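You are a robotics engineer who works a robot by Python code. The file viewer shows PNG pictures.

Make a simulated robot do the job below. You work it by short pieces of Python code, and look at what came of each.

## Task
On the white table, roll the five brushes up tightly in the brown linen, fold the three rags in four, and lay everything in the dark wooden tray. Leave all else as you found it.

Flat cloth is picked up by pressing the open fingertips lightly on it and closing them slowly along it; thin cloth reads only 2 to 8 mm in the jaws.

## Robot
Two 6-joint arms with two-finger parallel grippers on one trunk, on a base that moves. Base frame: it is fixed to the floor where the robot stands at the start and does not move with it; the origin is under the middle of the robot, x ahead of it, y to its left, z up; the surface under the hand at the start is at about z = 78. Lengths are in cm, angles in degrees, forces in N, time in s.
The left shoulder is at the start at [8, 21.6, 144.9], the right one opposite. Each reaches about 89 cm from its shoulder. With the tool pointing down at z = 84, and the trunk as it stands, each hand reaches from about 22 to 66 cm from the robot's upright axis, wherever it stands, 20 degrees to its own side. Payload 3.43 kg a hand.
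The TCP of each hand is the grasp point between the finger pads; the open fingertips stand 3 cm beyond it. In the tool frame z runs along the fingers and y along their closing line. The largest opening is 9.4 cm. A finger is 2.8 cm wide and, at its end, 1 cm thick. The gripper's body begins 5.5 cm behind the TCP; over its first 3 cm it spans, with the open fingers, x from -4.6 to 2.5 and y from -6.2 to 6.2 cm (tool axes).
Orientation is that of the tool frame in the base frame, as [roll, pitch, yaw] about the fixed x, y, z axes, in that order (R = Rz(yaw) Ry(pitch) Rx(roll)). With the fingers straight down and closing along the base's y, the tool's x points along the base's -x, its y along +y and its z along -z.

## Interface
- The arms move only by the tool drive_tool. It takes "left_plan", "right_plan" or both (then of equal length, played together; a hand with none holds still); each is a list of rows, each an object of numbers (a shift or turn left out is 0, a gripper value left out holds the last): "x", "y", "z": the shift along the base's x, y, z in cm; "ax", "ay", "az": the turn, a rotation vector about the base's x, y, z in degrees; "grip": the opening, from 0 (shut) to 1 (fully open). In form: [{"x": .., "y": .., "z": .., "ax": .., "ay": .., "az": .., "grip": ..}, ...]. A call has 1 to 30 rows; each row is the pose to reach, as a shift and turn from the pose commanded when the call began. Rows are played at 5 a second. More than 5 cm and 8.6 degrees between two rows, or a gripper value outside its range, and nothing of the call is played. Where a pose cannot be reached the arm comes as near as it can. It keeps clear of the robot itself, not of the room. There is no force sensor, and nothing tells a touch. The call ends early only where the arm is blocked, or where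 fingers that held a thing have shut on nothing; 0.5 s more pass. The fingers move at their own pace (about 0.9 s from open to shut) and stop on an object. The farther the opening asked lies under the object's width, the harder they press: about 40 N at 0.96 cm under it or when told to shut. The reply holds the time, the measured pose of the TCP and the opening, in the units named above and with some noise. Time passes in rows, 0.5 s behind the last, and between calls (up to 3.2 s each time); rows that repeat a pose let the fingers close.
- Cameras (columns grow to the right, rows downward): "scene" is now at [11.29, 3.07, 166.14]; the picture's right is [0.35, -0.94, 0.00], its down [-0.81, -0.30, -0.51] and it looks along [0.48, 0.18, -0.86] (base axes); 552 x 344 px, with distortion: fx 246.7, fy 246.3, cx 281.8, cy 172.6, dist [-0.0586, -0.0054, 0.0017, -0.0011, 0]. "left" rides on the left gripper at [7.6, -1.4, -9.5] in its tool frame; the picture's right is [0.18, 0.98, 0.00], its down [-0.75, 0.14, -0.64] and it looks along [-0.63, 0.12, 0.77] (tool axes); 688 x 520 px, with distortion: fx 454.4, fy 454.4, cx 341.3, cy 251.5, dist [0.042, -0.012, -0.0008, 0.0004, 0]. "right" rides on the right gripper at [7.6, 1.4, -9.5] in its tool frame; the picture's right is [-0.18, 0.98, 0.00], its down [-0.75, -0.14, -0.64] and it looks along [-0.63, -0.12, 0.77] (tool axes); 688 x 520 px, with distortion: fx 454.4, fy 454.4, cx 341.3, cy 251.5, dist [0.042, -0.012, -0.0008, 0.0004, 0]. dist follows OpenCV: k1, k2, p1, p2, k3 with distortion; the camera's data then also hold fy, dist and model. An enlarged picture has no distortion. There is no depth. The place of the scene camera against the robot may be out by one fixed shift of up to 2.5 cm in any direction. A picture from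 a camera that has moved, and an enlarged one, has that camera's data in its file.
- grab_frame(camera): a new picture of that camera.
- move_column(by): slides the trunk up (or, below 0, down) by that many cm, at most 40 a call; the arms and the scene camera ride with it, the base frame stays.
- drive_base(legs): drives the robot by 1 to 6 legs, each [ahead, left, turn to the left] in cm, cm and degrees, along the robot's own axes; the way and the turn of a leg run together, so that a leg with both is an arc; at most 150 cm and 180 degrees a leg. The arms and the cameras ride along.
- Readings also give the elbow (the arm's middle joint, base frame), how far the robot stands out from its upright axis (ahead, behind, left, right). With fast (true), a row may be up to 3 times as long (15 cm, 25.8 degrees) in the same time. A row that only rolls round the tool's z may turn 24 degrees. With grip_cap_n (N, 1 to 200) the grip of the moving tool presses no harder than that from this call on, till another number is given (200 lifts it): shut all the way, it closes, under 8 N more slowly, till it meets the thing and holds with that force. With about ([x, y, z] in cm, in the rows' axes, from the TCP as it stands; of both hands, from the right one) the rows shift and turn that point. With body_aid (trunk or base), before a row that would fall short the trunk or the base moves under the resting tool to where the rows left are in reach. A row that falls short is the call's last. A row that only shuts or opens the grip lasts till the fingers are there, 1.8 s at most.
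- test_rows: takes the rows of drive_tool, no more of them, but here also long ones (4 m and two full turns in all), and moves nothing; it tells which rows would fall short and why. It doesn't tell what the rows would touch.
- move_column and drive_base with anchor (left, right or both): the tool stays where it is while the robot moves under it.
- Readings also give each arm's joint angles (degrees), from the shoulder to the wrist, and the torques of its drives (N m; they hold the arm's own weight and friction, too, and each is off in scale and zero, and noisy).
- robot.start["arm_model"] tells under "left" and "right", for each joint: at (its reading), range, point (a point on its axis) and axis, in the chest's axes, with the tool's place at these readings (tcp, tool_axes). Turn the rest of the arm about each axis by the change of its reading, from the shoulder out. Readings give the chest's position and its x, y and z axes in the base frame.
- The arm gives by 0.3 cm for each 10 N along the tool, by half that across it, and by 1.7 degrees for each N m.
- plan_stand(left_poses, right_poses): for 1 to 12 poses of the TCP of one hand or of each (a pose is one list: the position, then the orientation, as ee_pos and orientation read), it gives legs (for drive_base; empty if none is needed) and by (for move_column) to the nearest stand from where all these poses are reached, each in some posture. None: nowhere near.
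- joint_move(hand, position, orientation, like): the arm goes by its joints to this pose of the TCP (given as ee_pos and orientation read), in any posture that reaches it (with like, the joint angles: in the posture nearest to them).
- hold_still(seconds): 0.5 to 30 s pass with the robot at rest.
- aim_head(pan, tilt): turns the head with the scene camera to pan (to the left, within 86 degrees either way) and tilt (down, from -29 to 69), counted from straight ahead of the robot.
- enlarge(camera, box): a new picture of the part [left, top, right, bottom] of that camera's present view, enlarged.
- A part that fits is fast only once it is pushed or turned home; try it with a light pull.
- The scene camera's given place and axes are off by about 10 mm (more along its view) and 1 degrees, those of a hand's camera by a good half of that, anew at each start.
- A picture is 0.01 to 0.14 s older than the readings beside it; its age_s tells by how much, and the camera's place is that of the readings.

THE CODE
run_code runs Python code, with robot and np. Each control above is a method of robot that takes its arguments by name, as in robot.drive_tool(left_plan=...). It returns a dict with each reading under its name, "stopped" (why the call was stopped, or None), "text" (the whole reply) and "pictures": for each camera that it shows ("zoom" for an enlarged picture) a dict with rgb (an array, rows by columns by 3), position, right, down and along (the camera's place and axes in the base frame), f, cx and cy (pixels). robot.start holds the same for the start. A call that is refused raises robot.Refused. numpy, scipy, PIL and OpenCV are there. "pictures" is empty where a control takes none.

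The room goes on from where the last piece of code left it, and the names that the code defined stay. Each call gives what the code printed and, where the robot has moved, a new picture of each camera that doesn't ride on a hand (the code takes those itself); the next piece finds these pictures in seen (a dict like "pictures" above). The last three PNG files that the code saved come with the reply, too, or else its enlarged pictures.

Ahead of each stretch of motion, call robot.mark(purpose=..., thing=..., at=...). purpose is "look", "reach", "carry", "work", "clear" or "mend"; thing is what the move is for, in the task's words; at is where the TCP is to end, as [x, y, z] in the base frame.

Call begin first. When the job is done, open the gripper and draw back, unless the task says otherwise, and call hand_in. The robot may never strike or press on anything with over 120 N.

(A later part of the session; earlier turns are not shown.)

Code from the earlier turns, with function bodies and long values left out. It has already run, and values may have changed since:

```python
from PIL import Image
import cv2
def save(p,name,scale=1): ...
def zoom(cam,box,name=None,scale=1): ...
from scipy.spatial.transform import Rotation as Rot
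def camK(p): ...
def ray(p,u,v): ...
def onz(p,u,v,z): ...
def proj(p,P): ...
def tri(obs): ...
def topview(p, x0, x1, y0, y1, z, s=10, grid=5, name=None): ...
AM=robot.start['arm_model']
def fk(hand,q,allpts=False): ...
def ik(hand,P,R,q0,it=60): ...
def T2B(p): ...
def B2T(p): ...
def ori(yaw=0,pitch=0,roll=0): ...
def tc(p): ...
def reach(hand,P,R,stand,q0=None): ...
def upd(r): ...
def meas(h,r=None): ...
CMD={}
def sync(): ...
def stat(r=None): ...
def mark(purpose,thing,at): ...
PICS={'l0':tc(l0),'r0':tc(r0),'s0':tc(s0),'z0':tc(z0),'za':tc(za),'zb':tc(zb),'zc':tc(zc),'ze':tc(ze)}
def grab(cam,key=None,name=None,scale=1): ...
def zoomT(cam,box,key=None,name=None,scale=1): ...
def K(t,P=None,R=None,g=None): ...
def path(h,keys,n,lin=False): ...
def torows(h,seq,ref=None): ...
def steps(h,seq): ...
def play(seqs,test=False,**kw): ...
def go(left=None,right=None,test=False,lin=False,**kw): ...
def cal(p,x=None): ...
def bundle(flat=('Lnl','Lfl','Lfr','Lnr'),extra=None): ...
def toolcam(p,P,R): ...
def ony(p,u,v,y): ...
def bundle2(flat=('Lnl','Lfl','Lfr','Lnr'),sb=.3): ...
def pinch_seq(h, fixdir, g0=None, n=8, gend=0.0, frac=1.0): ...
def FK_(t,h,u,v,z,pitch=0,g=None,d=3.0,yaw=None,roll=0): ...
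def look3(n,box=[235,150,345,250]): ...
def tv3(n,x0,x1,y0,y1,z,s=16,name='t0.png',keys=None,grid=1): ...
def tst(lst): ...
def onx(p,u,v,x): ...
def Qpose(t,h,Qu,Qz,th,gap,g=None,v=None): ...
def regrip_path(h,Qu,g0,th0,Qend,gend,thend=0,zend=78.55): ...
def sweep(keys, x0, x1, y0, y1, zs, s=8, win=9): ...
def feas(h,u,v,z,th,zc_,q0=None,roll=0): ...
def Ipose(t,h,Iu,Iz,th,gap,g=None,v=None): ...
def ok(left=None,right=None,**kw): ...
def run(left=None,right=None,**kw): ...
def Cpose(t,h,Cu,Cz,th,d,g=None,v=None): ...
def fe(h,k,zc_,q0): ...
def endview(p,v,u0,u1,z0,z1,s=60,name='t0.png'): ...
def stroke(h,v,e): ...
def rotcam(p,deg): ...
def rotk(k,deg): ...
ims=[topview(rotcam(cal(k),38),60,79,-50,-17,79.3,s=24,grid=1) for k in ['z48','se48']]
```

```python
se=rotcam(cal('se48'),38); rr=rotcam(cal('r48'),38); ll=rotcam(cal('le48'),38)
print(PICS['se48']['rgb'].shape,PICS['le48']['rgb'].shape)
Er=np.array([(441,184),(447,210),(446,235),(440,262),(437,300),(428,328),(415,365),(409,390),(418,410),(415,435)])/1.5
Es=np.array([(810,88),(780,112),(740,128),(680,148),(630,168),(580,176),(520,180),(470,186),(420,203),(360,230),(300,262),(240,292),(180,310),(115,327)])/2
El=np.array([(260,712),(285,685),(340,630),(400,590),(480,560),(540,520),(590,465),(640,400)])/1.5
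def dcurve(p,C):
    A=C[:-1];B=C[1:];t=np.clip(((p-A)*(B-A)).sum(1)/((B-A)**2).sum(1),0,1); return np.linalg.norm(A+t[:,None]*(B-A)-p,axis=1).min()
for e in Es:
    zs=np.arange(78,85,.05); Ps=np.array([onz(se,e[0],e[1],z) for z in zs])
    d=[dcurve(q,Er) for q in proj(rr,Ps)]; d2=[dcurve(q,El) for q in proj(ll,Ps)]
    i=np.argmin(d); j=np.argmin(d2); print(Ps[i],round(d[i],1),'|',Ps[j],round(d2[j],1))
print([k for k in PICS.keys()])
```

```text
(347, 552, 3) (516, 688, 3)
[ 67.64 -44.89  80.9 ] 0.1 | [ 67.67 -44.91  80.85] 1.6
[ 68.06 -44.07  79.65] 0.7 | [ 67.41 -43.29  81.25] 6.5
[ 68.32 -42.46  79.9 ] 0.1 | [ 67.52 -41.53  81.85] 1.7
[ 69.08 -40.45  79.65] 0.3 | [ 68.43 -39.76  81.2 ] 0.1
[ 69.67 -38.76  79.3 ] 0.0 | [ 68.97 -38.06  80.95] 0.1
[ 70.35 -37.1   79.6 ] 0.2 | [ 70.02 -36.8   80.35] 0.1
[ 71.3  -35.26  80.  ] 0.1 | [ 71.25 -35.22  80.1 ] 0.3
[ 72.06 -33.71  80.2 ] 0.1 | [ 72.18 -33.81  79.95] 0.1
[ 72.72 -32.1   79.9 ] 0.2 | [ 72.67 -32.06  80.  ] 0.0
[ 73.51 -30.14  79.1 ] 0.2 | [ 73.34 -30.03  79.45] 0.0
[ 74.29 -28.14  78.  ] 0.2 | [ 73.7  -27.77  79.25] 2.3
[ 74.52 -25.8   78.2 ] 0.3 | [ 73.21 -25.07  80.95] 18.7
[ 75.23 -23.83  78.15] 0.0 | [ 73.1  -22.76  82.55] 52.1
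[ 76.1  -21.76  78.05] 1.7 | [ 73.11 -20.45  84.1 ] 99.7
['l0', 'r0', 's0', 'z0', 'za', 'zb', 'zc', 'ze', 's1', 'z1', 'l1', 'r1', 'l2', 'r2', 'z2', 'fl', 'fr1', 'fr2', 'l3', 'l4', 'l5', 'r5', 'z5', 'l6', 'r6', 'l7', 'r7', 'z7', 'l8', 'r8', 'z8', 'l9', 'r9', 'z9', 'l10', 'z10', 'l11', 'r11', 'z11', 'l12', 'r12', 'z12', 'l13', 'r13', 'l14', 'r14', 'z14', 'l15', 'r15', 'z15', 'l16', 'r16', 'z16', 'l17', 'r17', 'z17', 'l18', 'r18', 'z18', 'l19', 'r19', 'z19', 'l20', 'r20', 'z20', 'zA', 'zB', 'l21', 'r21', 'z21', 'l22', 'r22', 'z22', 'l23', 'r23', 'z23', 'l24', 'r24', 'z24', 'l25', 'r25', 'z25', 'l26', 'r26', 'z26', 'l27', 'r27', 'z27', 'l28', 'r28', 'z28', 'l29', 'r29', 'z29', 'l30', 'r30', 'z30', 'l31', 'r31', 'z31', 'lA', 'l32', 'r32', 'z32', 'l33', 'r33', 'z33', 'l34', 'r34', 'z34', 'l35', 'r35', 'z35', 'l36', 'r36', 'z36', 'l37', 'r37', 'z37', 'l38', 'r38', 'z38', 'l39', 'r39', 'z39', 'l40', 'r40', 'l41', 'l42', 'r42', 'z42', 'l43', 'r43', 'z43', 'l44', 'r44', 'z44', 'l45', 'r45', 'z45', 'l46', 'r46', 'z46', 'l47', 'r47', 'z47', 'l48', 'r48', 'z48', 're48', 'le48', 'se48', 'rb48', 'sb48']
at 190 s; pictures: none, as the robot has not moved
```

```python
ims=[cv2.resize(PICS[k]['rgb'],(516,390)) for k in ['l19','l20','r20','l22','r22','l34','r34','l36']]
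Image.fromarray(np.vstack([np.hstack(ims[i:i+2]) for i in range(0,8,2)])).save('t0.png')
ims=[topview(rotcam(cal(k),38),61,75,-48,-19,79.0,s=28,grid=1) for k in ['se48','r48','le48']]
Image.fromarray(np.vstack(ims)).save('t1.png')
```

```text
at 190 s; pictures: t0.png, t1.png
```

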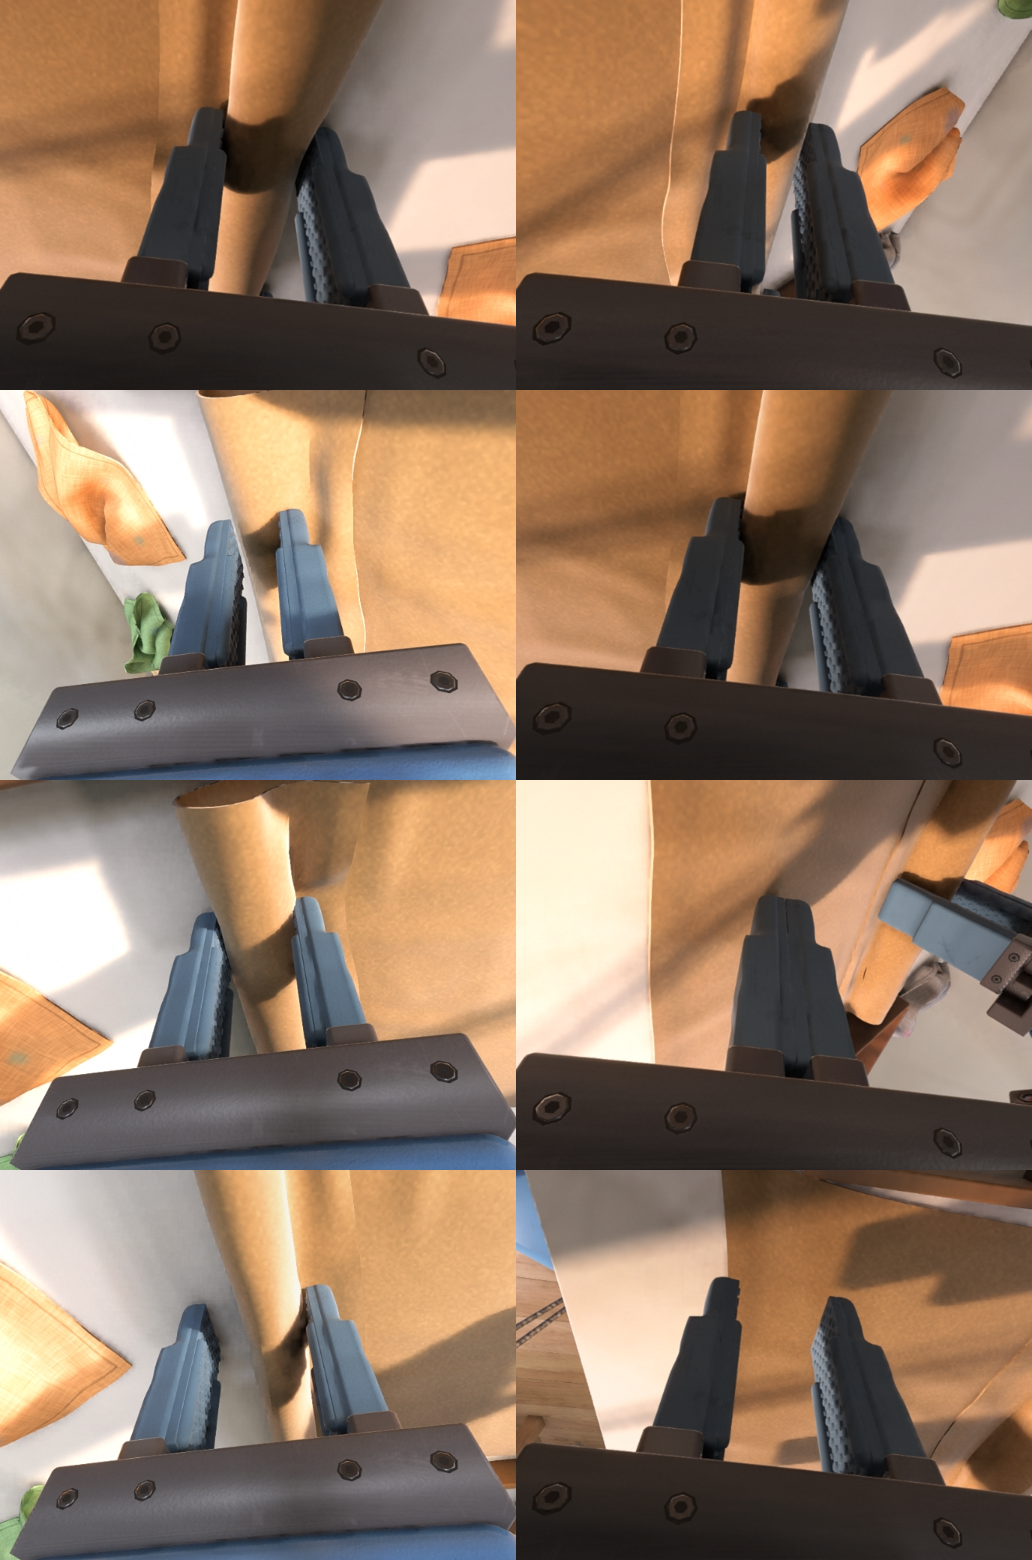

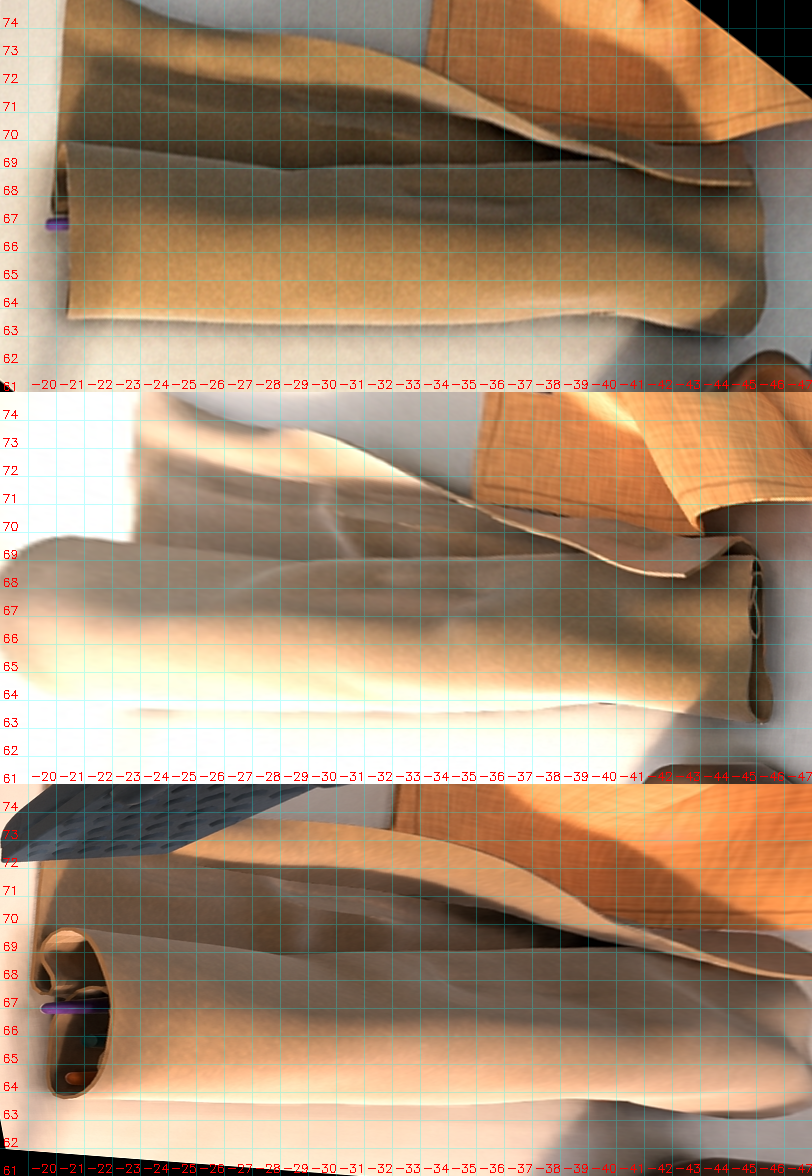

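```python
R38=Rot.from_euler('z',38,degrees=True).as_matrix()
GB=-34.3
Rk=[rotk(FK_(6,'right',66.15,GB,83.5,0,g=6.3),38),rotk(FK_(9,'right',66.15,GB,80.3,0,g=6.3),38)]
mark('reach','linen roll with the brushes',R38@np.array([66.15,GB,81.3]))
run(None,Rk); stat(); look3(49,[235,140,345,240])
```

```text
left [61.   30.32 87.37] zax [ 0.16 -0.27 -0.95] xax [-0.53  0.79 -0.32] gap 6.53 q [ -8  -4   0 103  14 -87 -47] tq [-0.22, 7.48, 0.29, 8.79, 0.31, 0.32, -0.04]
right [73.25 13.71 83.34] zax [-0.  0. -1.] xax [ 0.62 -0.79 -0.01] gap 6.26 q [ -18   28    0   55    0  -83 -110] tq [0.63, 14.99, -0.82, 6.11, 0.01, -0.13, 0.0]
t 192.1 stopped None chest [ 16.8   19.12 141.94] [12.09, 22.26, 12.7]
at 192 s; pictures: scene, l49.png, r49.png, z49.png
```

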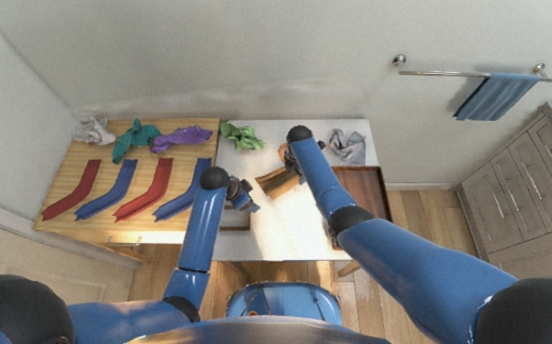

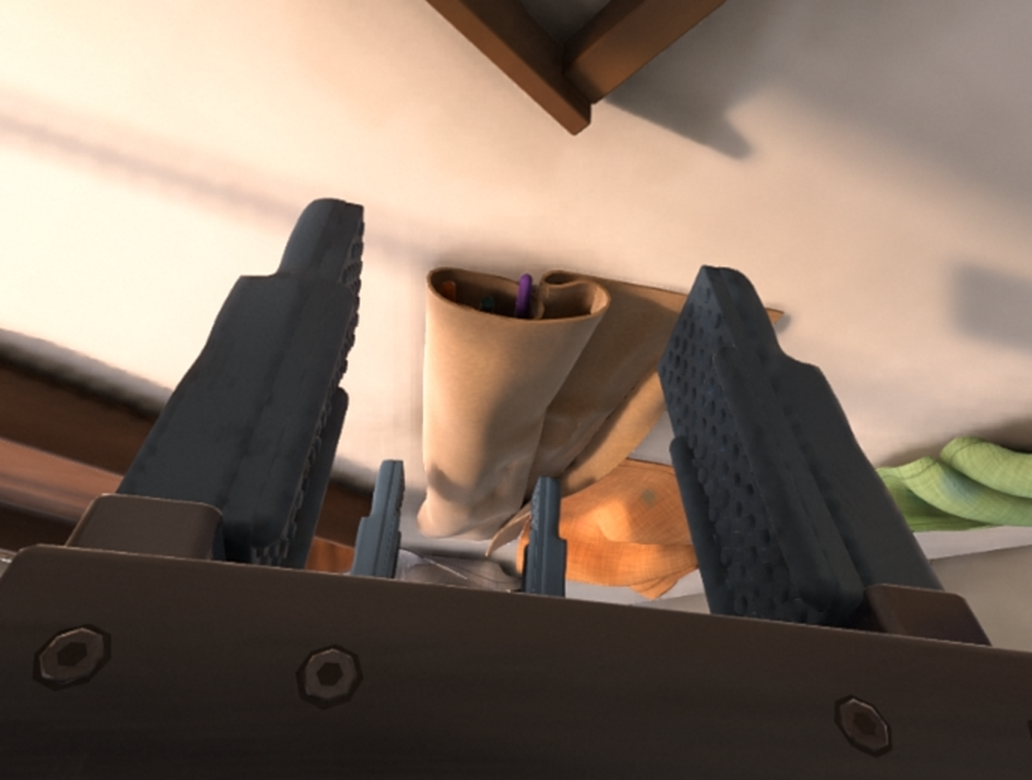

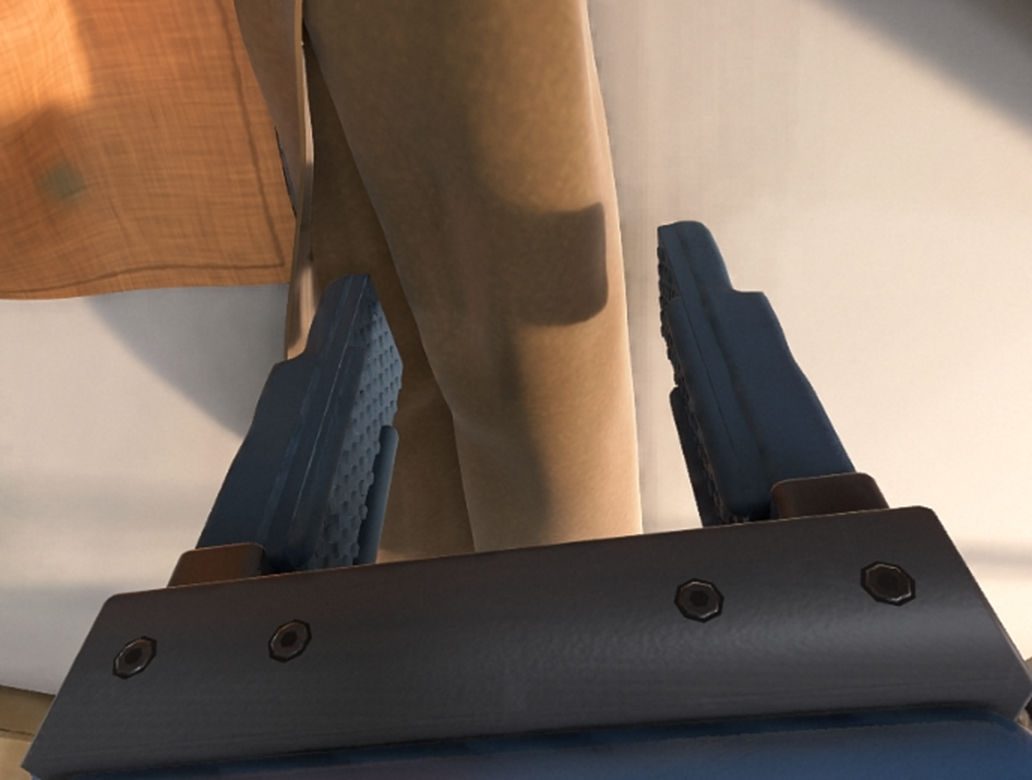

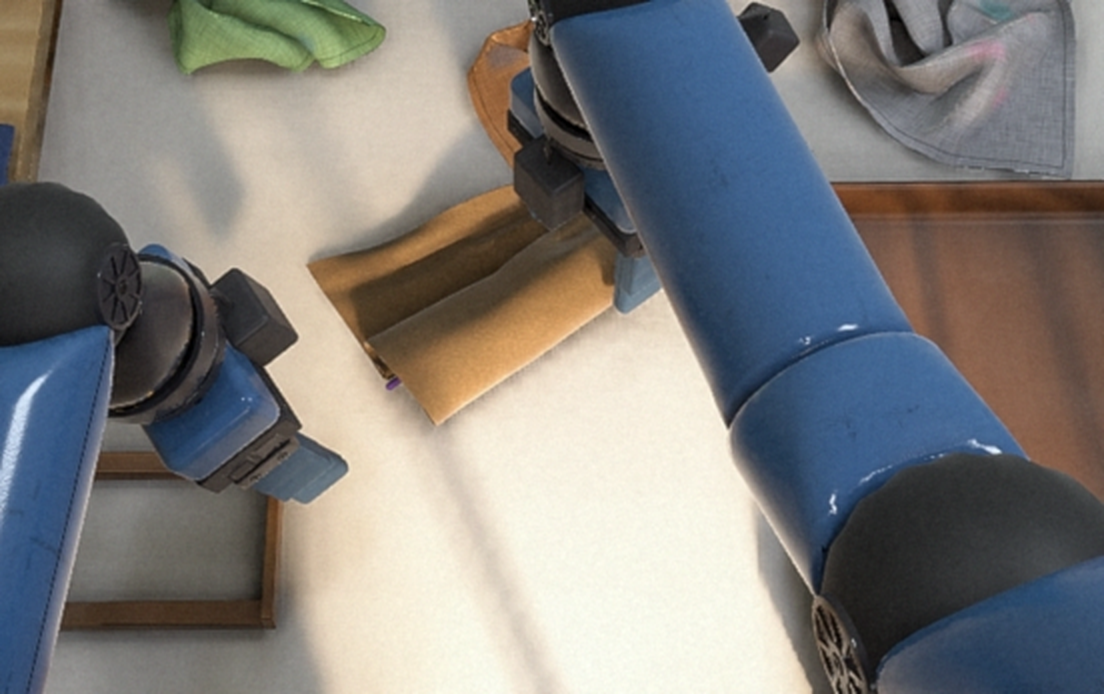

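```python
run(None,[rotk(FK_(3,'right',66.2,GB,78.3,0,g=6.3),38)]); stat()
mark('work','linen roll: squeeze the brushes together',R38@np.array([67.4,GB,81.3]))
seq=pinch_seq('right',R38@np.array([1,0,0]),n=8,gend=2.4,frac=0.6)
seq.append((seq[-1][0]+np.array([0,0,1e-3]),seq[-1][1],0.0))
try: play({'right':seq},grip_cap_n=25)
except Exception as e: print(e)
stat(); look3(50,[235,140,345,240])
```

```text
left [61.01 30.31 87.37] zax [ 0.16 -0.27 -0.95] xax [-0.53  0.79 -0.32] gap 6.53 q [ -8  -4   0 103  14 -87 -47] tq [-0.36, 7.55, 0.15, 8.78, 0.35, 0.3, 0.01]
right [73.28 13.69 81.31] zax [-0.  0. -1.] xax [ 0.62 -0.79 -0.01] gap 6.26 q [ -18   29    0   49    0  -78 -110] tq [0.47, 16.17, -0.85, 5.77, -0.03, 0.04, 0.01]
t 193.0 stopped None chest [ 16.82  19.11 141.94] [12.09, 22.26, 12.7]
left [60.96 30.3  87.39] zax [ 0.16 -0.27 -0.95] xax [-0.53  0.79 -0.32] gap 6.53 q [ -8  -4   0 103  14 -87 -47] tq [-0.3, 7.35, 0.44, 8.65, 0.32, 0.32, 0.02]
right [74.23 14.43 81.42] zax [-0.  0. -1.] xax [ 0.62 -0.79 -0.01] gap 2.59 q [ -19   32    0   44    0  -76 -109] tq [0.27, 15.17, -0.89, 4.96, 0.07, 0.13, 0.03]
t 196.1 stopped None chest [ 16.74  19.1  141.94] [12.09, 22.26, 12.7]
at 196 s; pictures: scene, l50.png, r50.png, z50.png
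```

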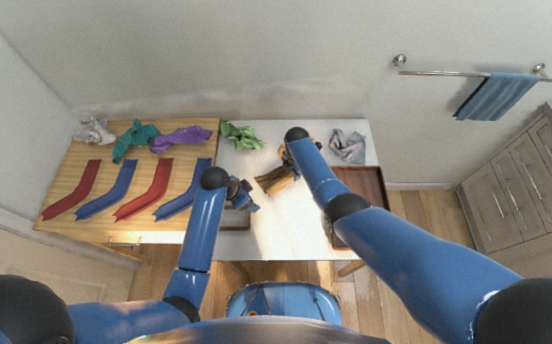

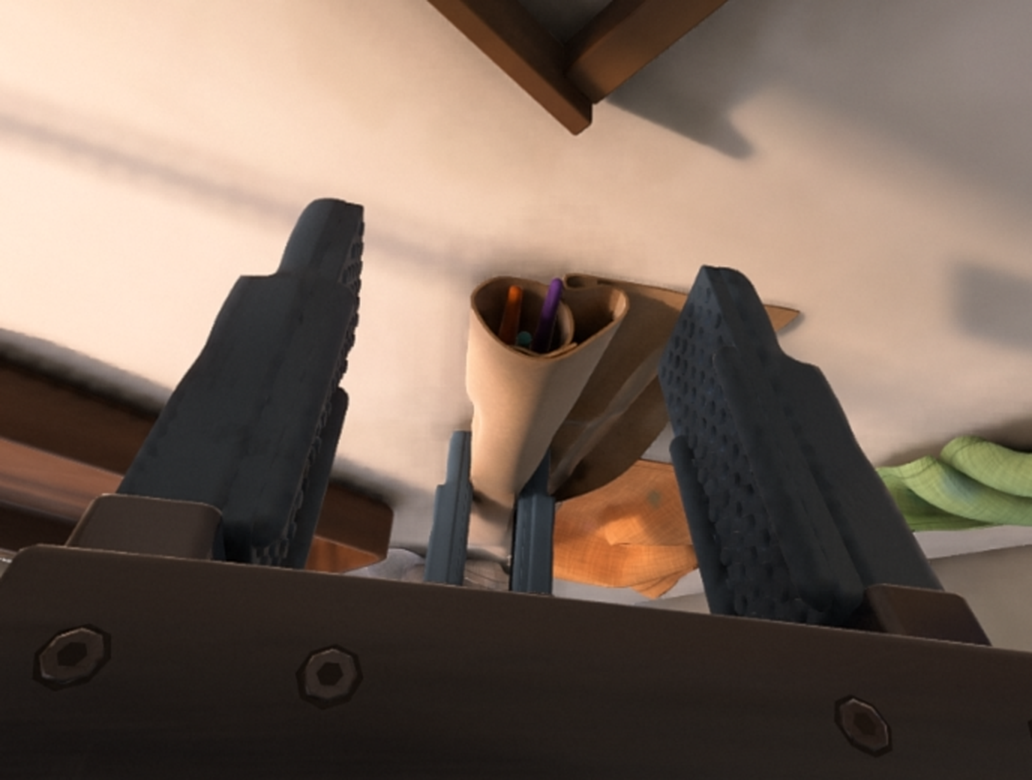

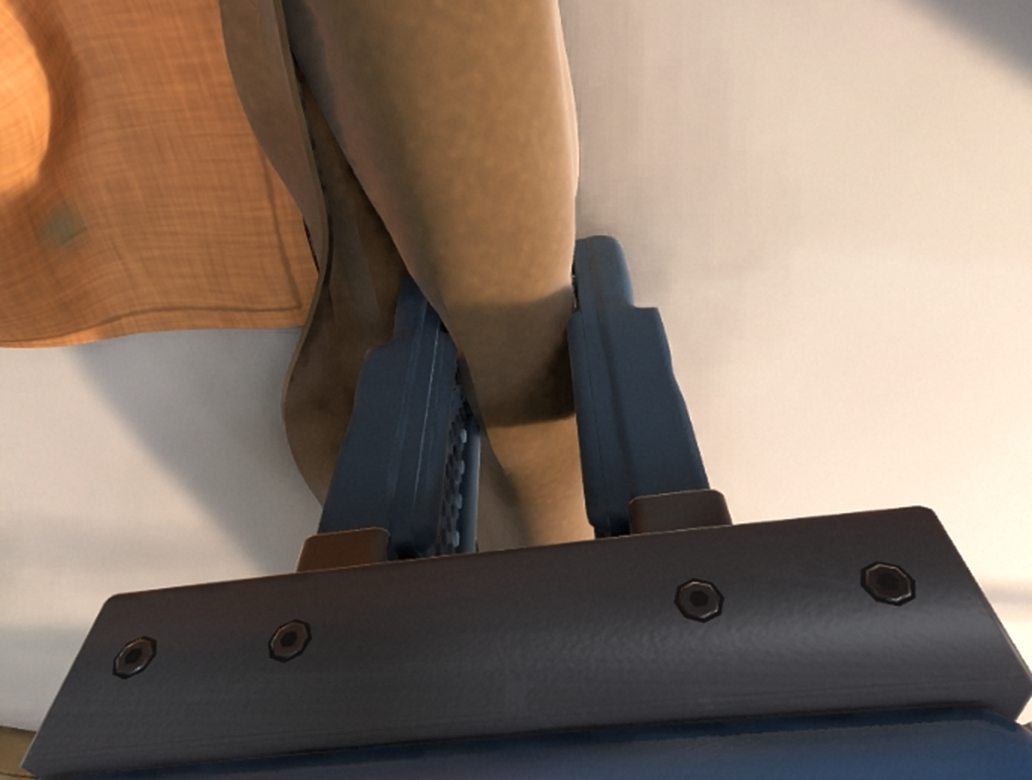

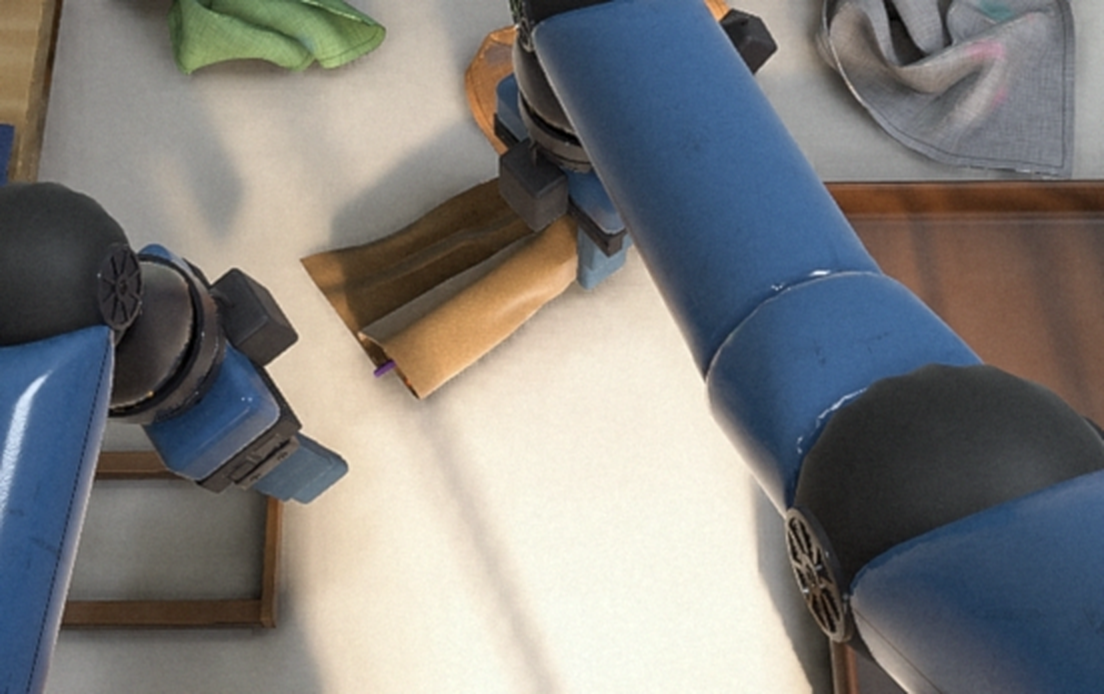

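```python
zoomT('left',[285,160,465,300],'le50','t0.png',1.5)
endview(rotcam(cal('le50'),38),-21.3,61,78,77,84,s=60,name='t1.png')
stand=(16.8,19.1,141.94)
```

```text
at 196 s; pictures: t0.png, t1.png
```

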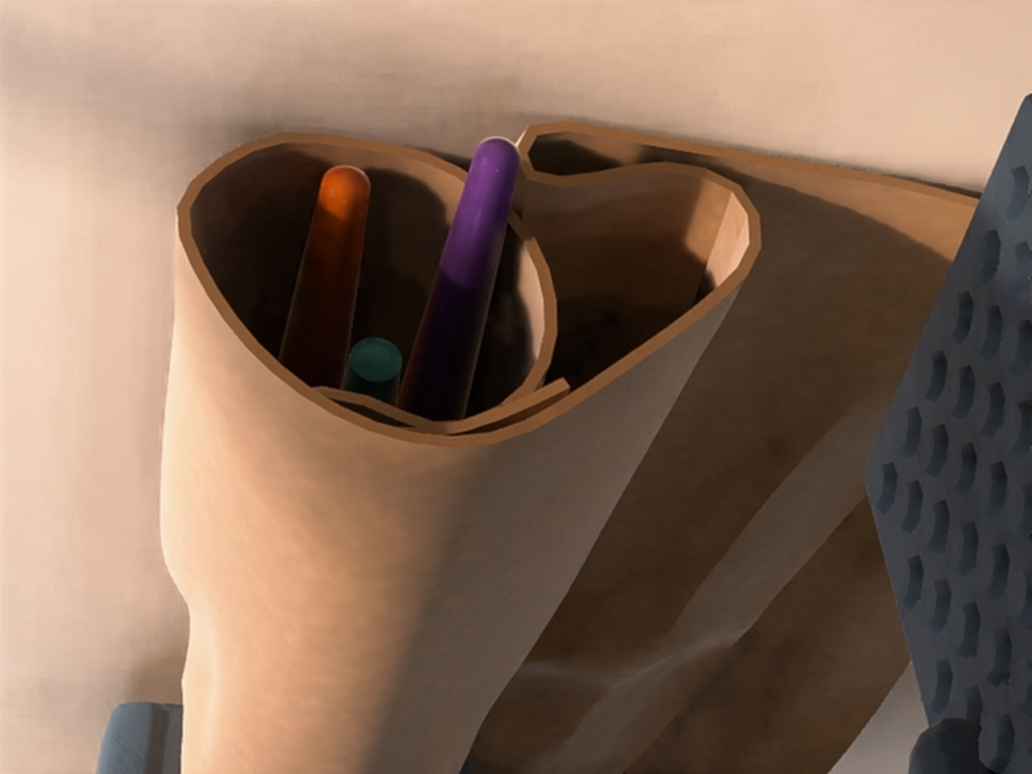

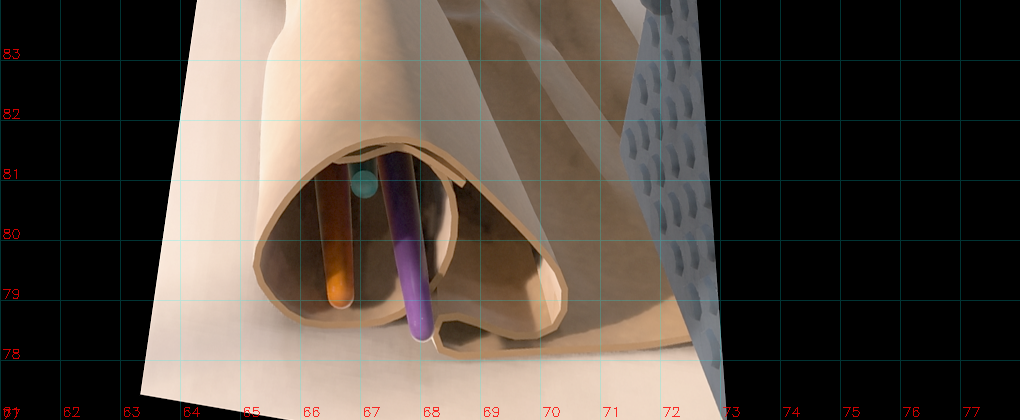

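```python
for th in [0,5,10,15]:
    for (u,z) in [(56,86),(56,88.5),(60,88.5),(64,88)]:
        k=FK_(1,'right',u,15.3,z,th); q,e=reach('right',k['P'],k['R'],stand,[-18,28,0,55,0,-83,-110]); print(th,u,z,q.round(),round(e,2))
print(AM['right']['range'])
P,Rr=CMD['right']
mark('carry','linen roll',P+np.array([-1.5,0,3]))
run(None,[K(5,P+np.array([-1.5,-0.3,3]),Rr,0)]); stat(); look3(51,[235,140,345,240])
```

```text
0 56 86 [ -30.    1.    0.  103.    0. -103.  -60.] 0.0
0 56 88.5 [ -30.    1.    0.  106.    0. -108.  -60.] 0.0
0 60 88.5 [ -27.    7.    0.  100.    0. -107.  -63.] 0.0
0 64 88 [ -24.   12.    0.   92.    0. -104.  -66.] 0.0
5 56 86 [-31.  -2.   0. 106.  -3. -99. -59.] 0.0
5 56 88.5 [ -31.   -1.    0.  109.   -3. -104.  -59.] 0.01
5 60 88.5 [ -28.    4.    0.  103.   -2. -103.  -62.] 0.0
5 64 88 [ -26.    9.    0.   96.   -2. -100.  -65.] 0.0
10 56 86 [-33.  -5.   0. 108.  -5. -95. -58.] 0.0
10 56 88.5 [-33.  -4.   0. 112.  -6. -99. -58.] 0.0
10 60 88.5 [-30.   1.   0. 106.  -5. -98. -61.] 0.0
10 64 88 [-27.   6.   0.  99.  -5. -96. -64.] 0.0
15 56 86 [-35.  -7.   0. 110.  -9. -90. -56.] 0.0
15 56 88.5 [-35.  -7.   0. 114.  -9. -94. -56.] 0.0
15 60 88.5 [-31.  -2.   0. 108.  -8. -94. -60.] 0.0
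15 64 88 [-28.   4.   0. 101.  -7. -92. -63.] 0.0
[[-107.0, 107.0], [-66.0, 124.0], [0.0, 0.0], [2.0, 147.0], [-164.0, 164.0], [-115.0, 115.0], [-172.0, 172.0]]
left [61.01 30.3  87.37] zax [ 0.16 -0.27 -0.95] xax [-0.53  0.79 -0.32] gap 6.53 q [ -8  -4   0 103  14 -87 -47] tq [-0.55, 7.39, 0.46, 8.72, 0.28, 0.3, 0.02]
right [72.65 14.16 84.3 ] zax [ 0. -0. -1.] xax [ 0.62 -0.79  0.  ] gap 1.46 q [ -19   26    0   59    0  -86 -109] tq [0.24, 16.21, -0.88, 6.03, 0.01, -0.06, 0.04]
t 197.4 stopped None chest [ 16.8   19.11 141.94] [12.09, 22.26, 12.7]
at 198 s; pictures: scene, l51.png, r51.png, z51.png
```

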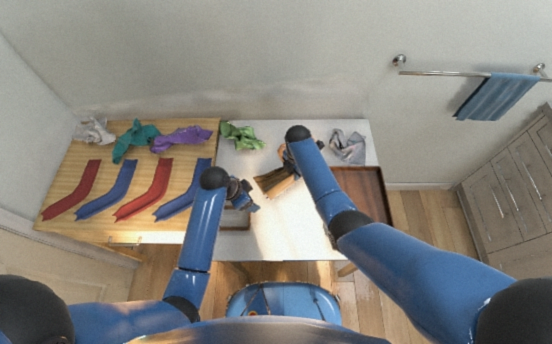

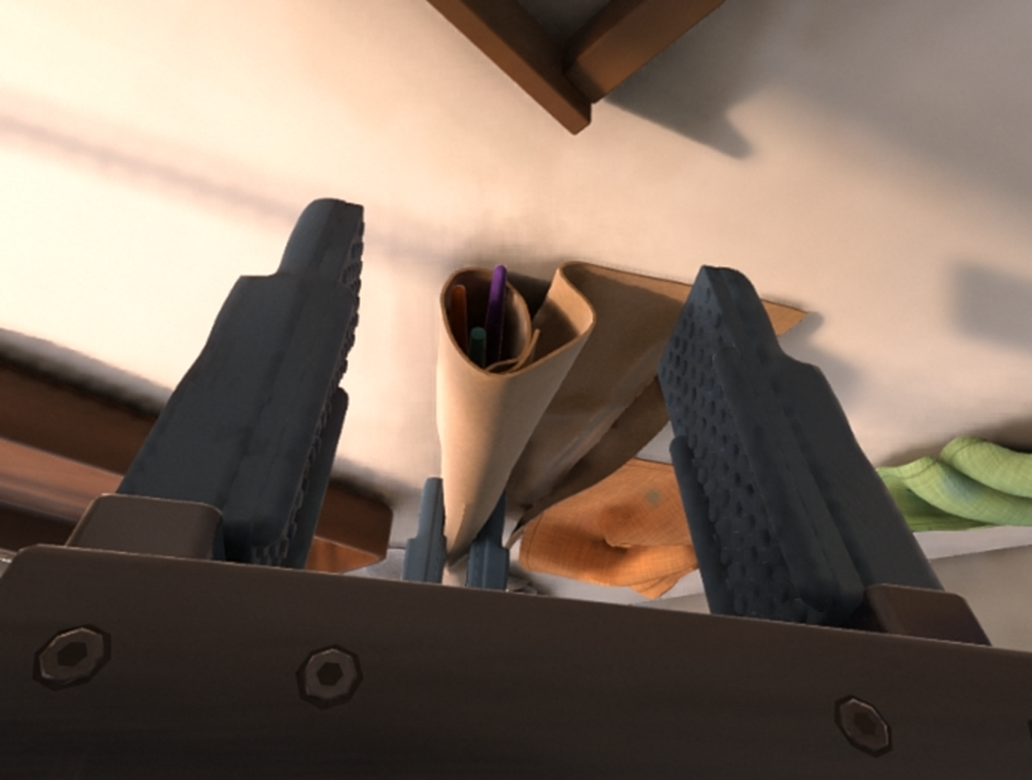

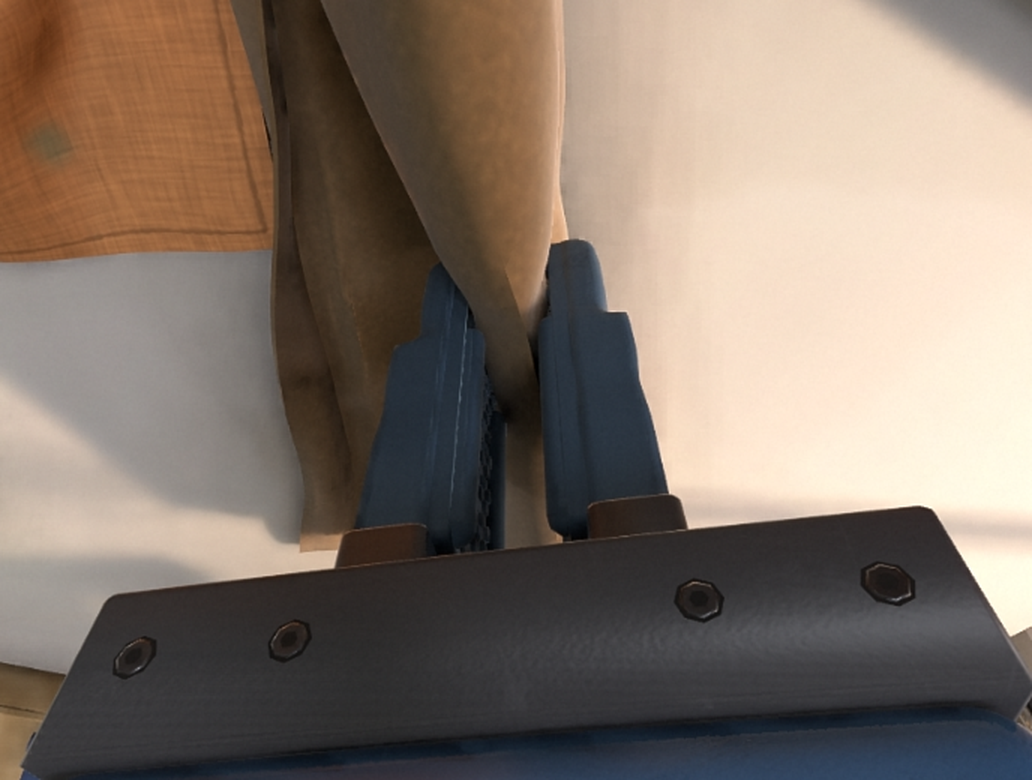

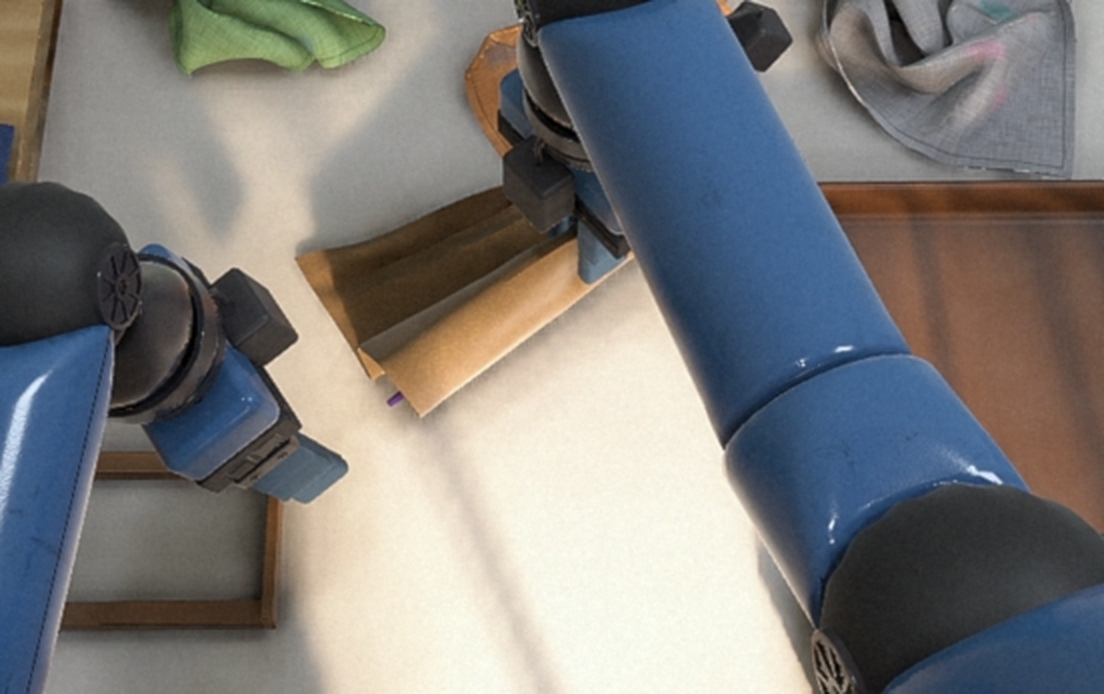

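```python
zoomT('left',[270,160,470,400],'le51','t0.png',1.6)
endview(rotcam(cal('le51'),38),-20.7,61,78,77,86,s=60,name='t1.png')
zoomT('right',[220,0,460,320],'re51','t2.png',1.6)
```

```text
at 198 s; pictures: t0.png, t1.png, t2.png
```

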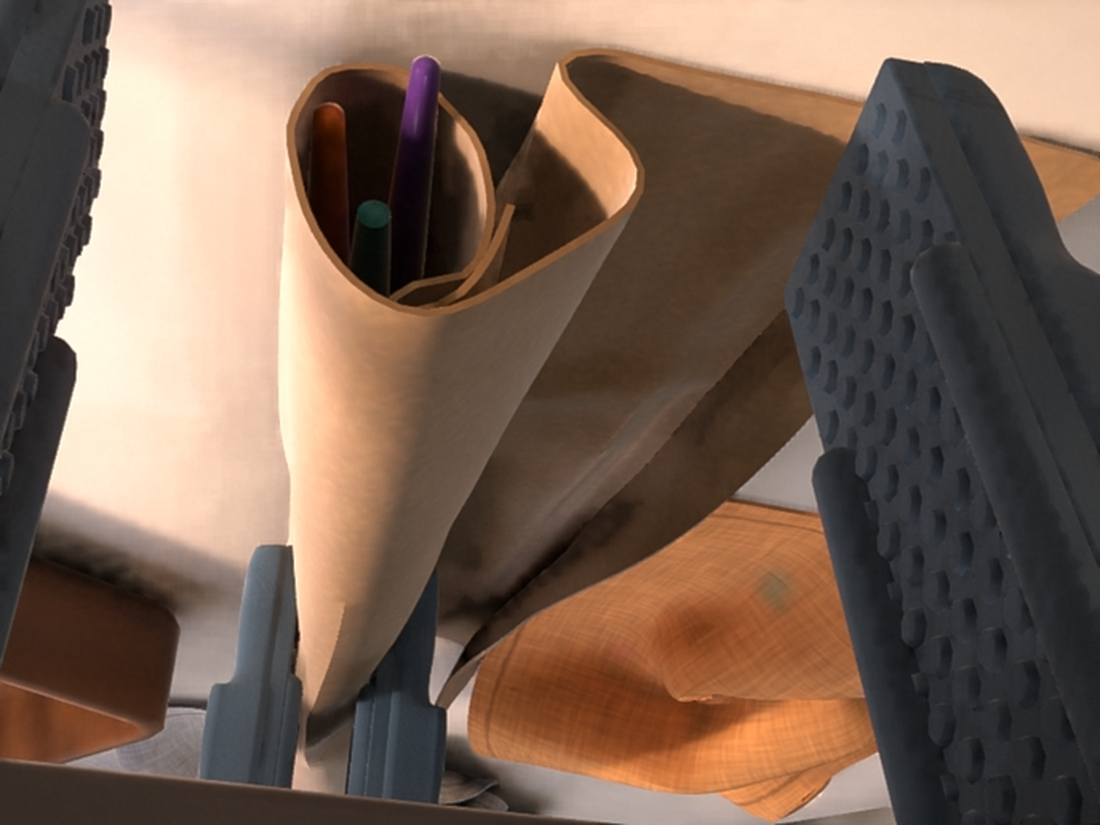

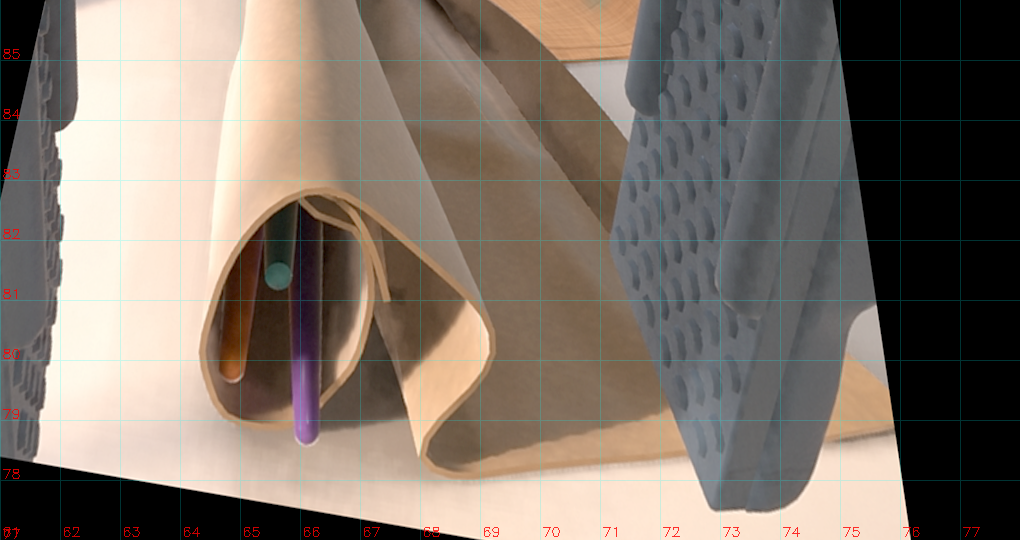

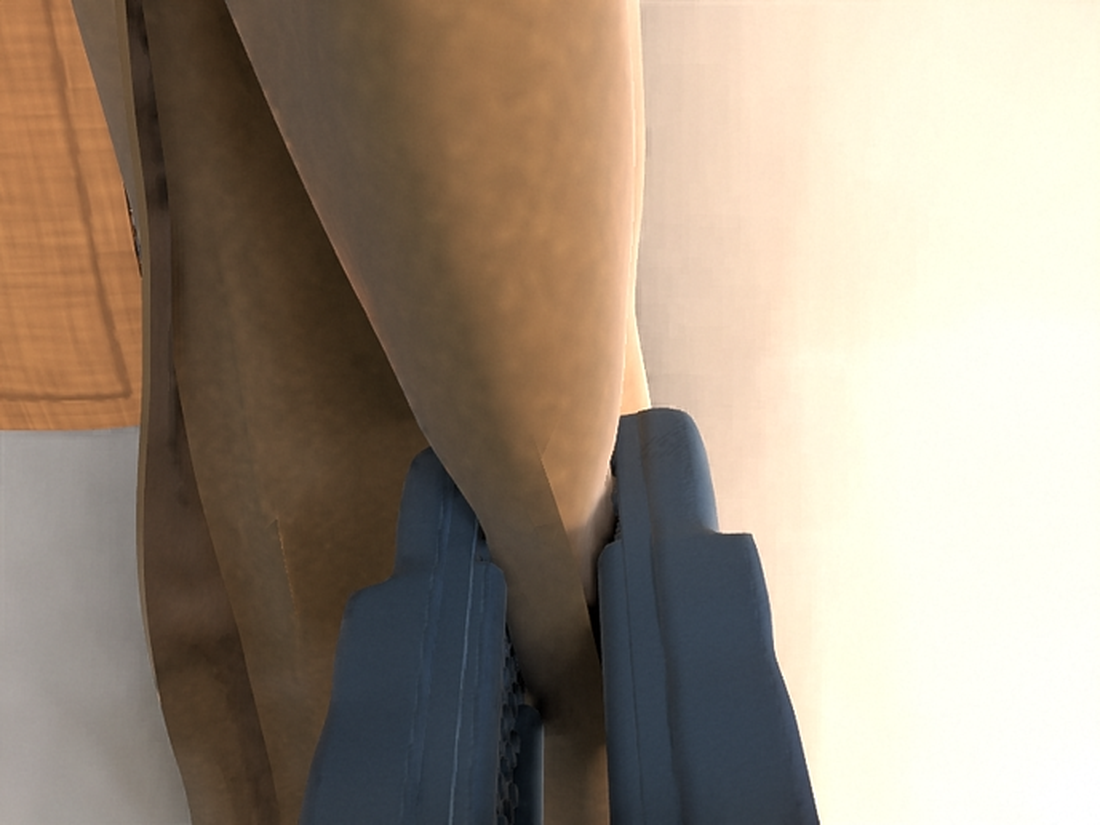

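```python
Rk=[FK_(5,'right',70,14.6,86,0,g=0,yaw=120),FK_(10,'right',62,15.1,88.6,0,yaw=102),FK_(15,'right',55,15.3,88.6,0,yaw=90)]
Lk=[FK_(6,'left',53,33.5,85,25,g=3.5,yaw=-72,roll=-8),FK_(12,'left',49,34,85,40,g=0.3),FK_(15,'left',49,34,85,40,g=0.3)]
mark('carry','linen roll',[55,15.3,91.6])
run(Lk,Rk); stat(); look3(52,[225,160,345,270])
```

```text
left [47.08 33.94 87.32] zax [ 0.64 -0.   -0.77] xax [0. 1. 0.] gap 0.35 q [-36 -38   0 120 -29 -51 -42] tq [-0.48, -1.56, 0.3, 8.58, -0.41, 0.73, -0.02]
right [54.94 15.23 91.59] zax [ 0.  0. -1.] xax [ 0. -1. -0.] gap 1.46 q [ -30    0    0  108    0 -108  -60] tq [0.55, 8.28, -0.82, 6.1, -0.01, -0.06, 0.0]
t 201.1 stopped None chest [ 16.81  19.12 141.94] [12.09, 22.26, 12.7]
at 201 s; pictures: scene, l52.png, r52.png, z52.png
```

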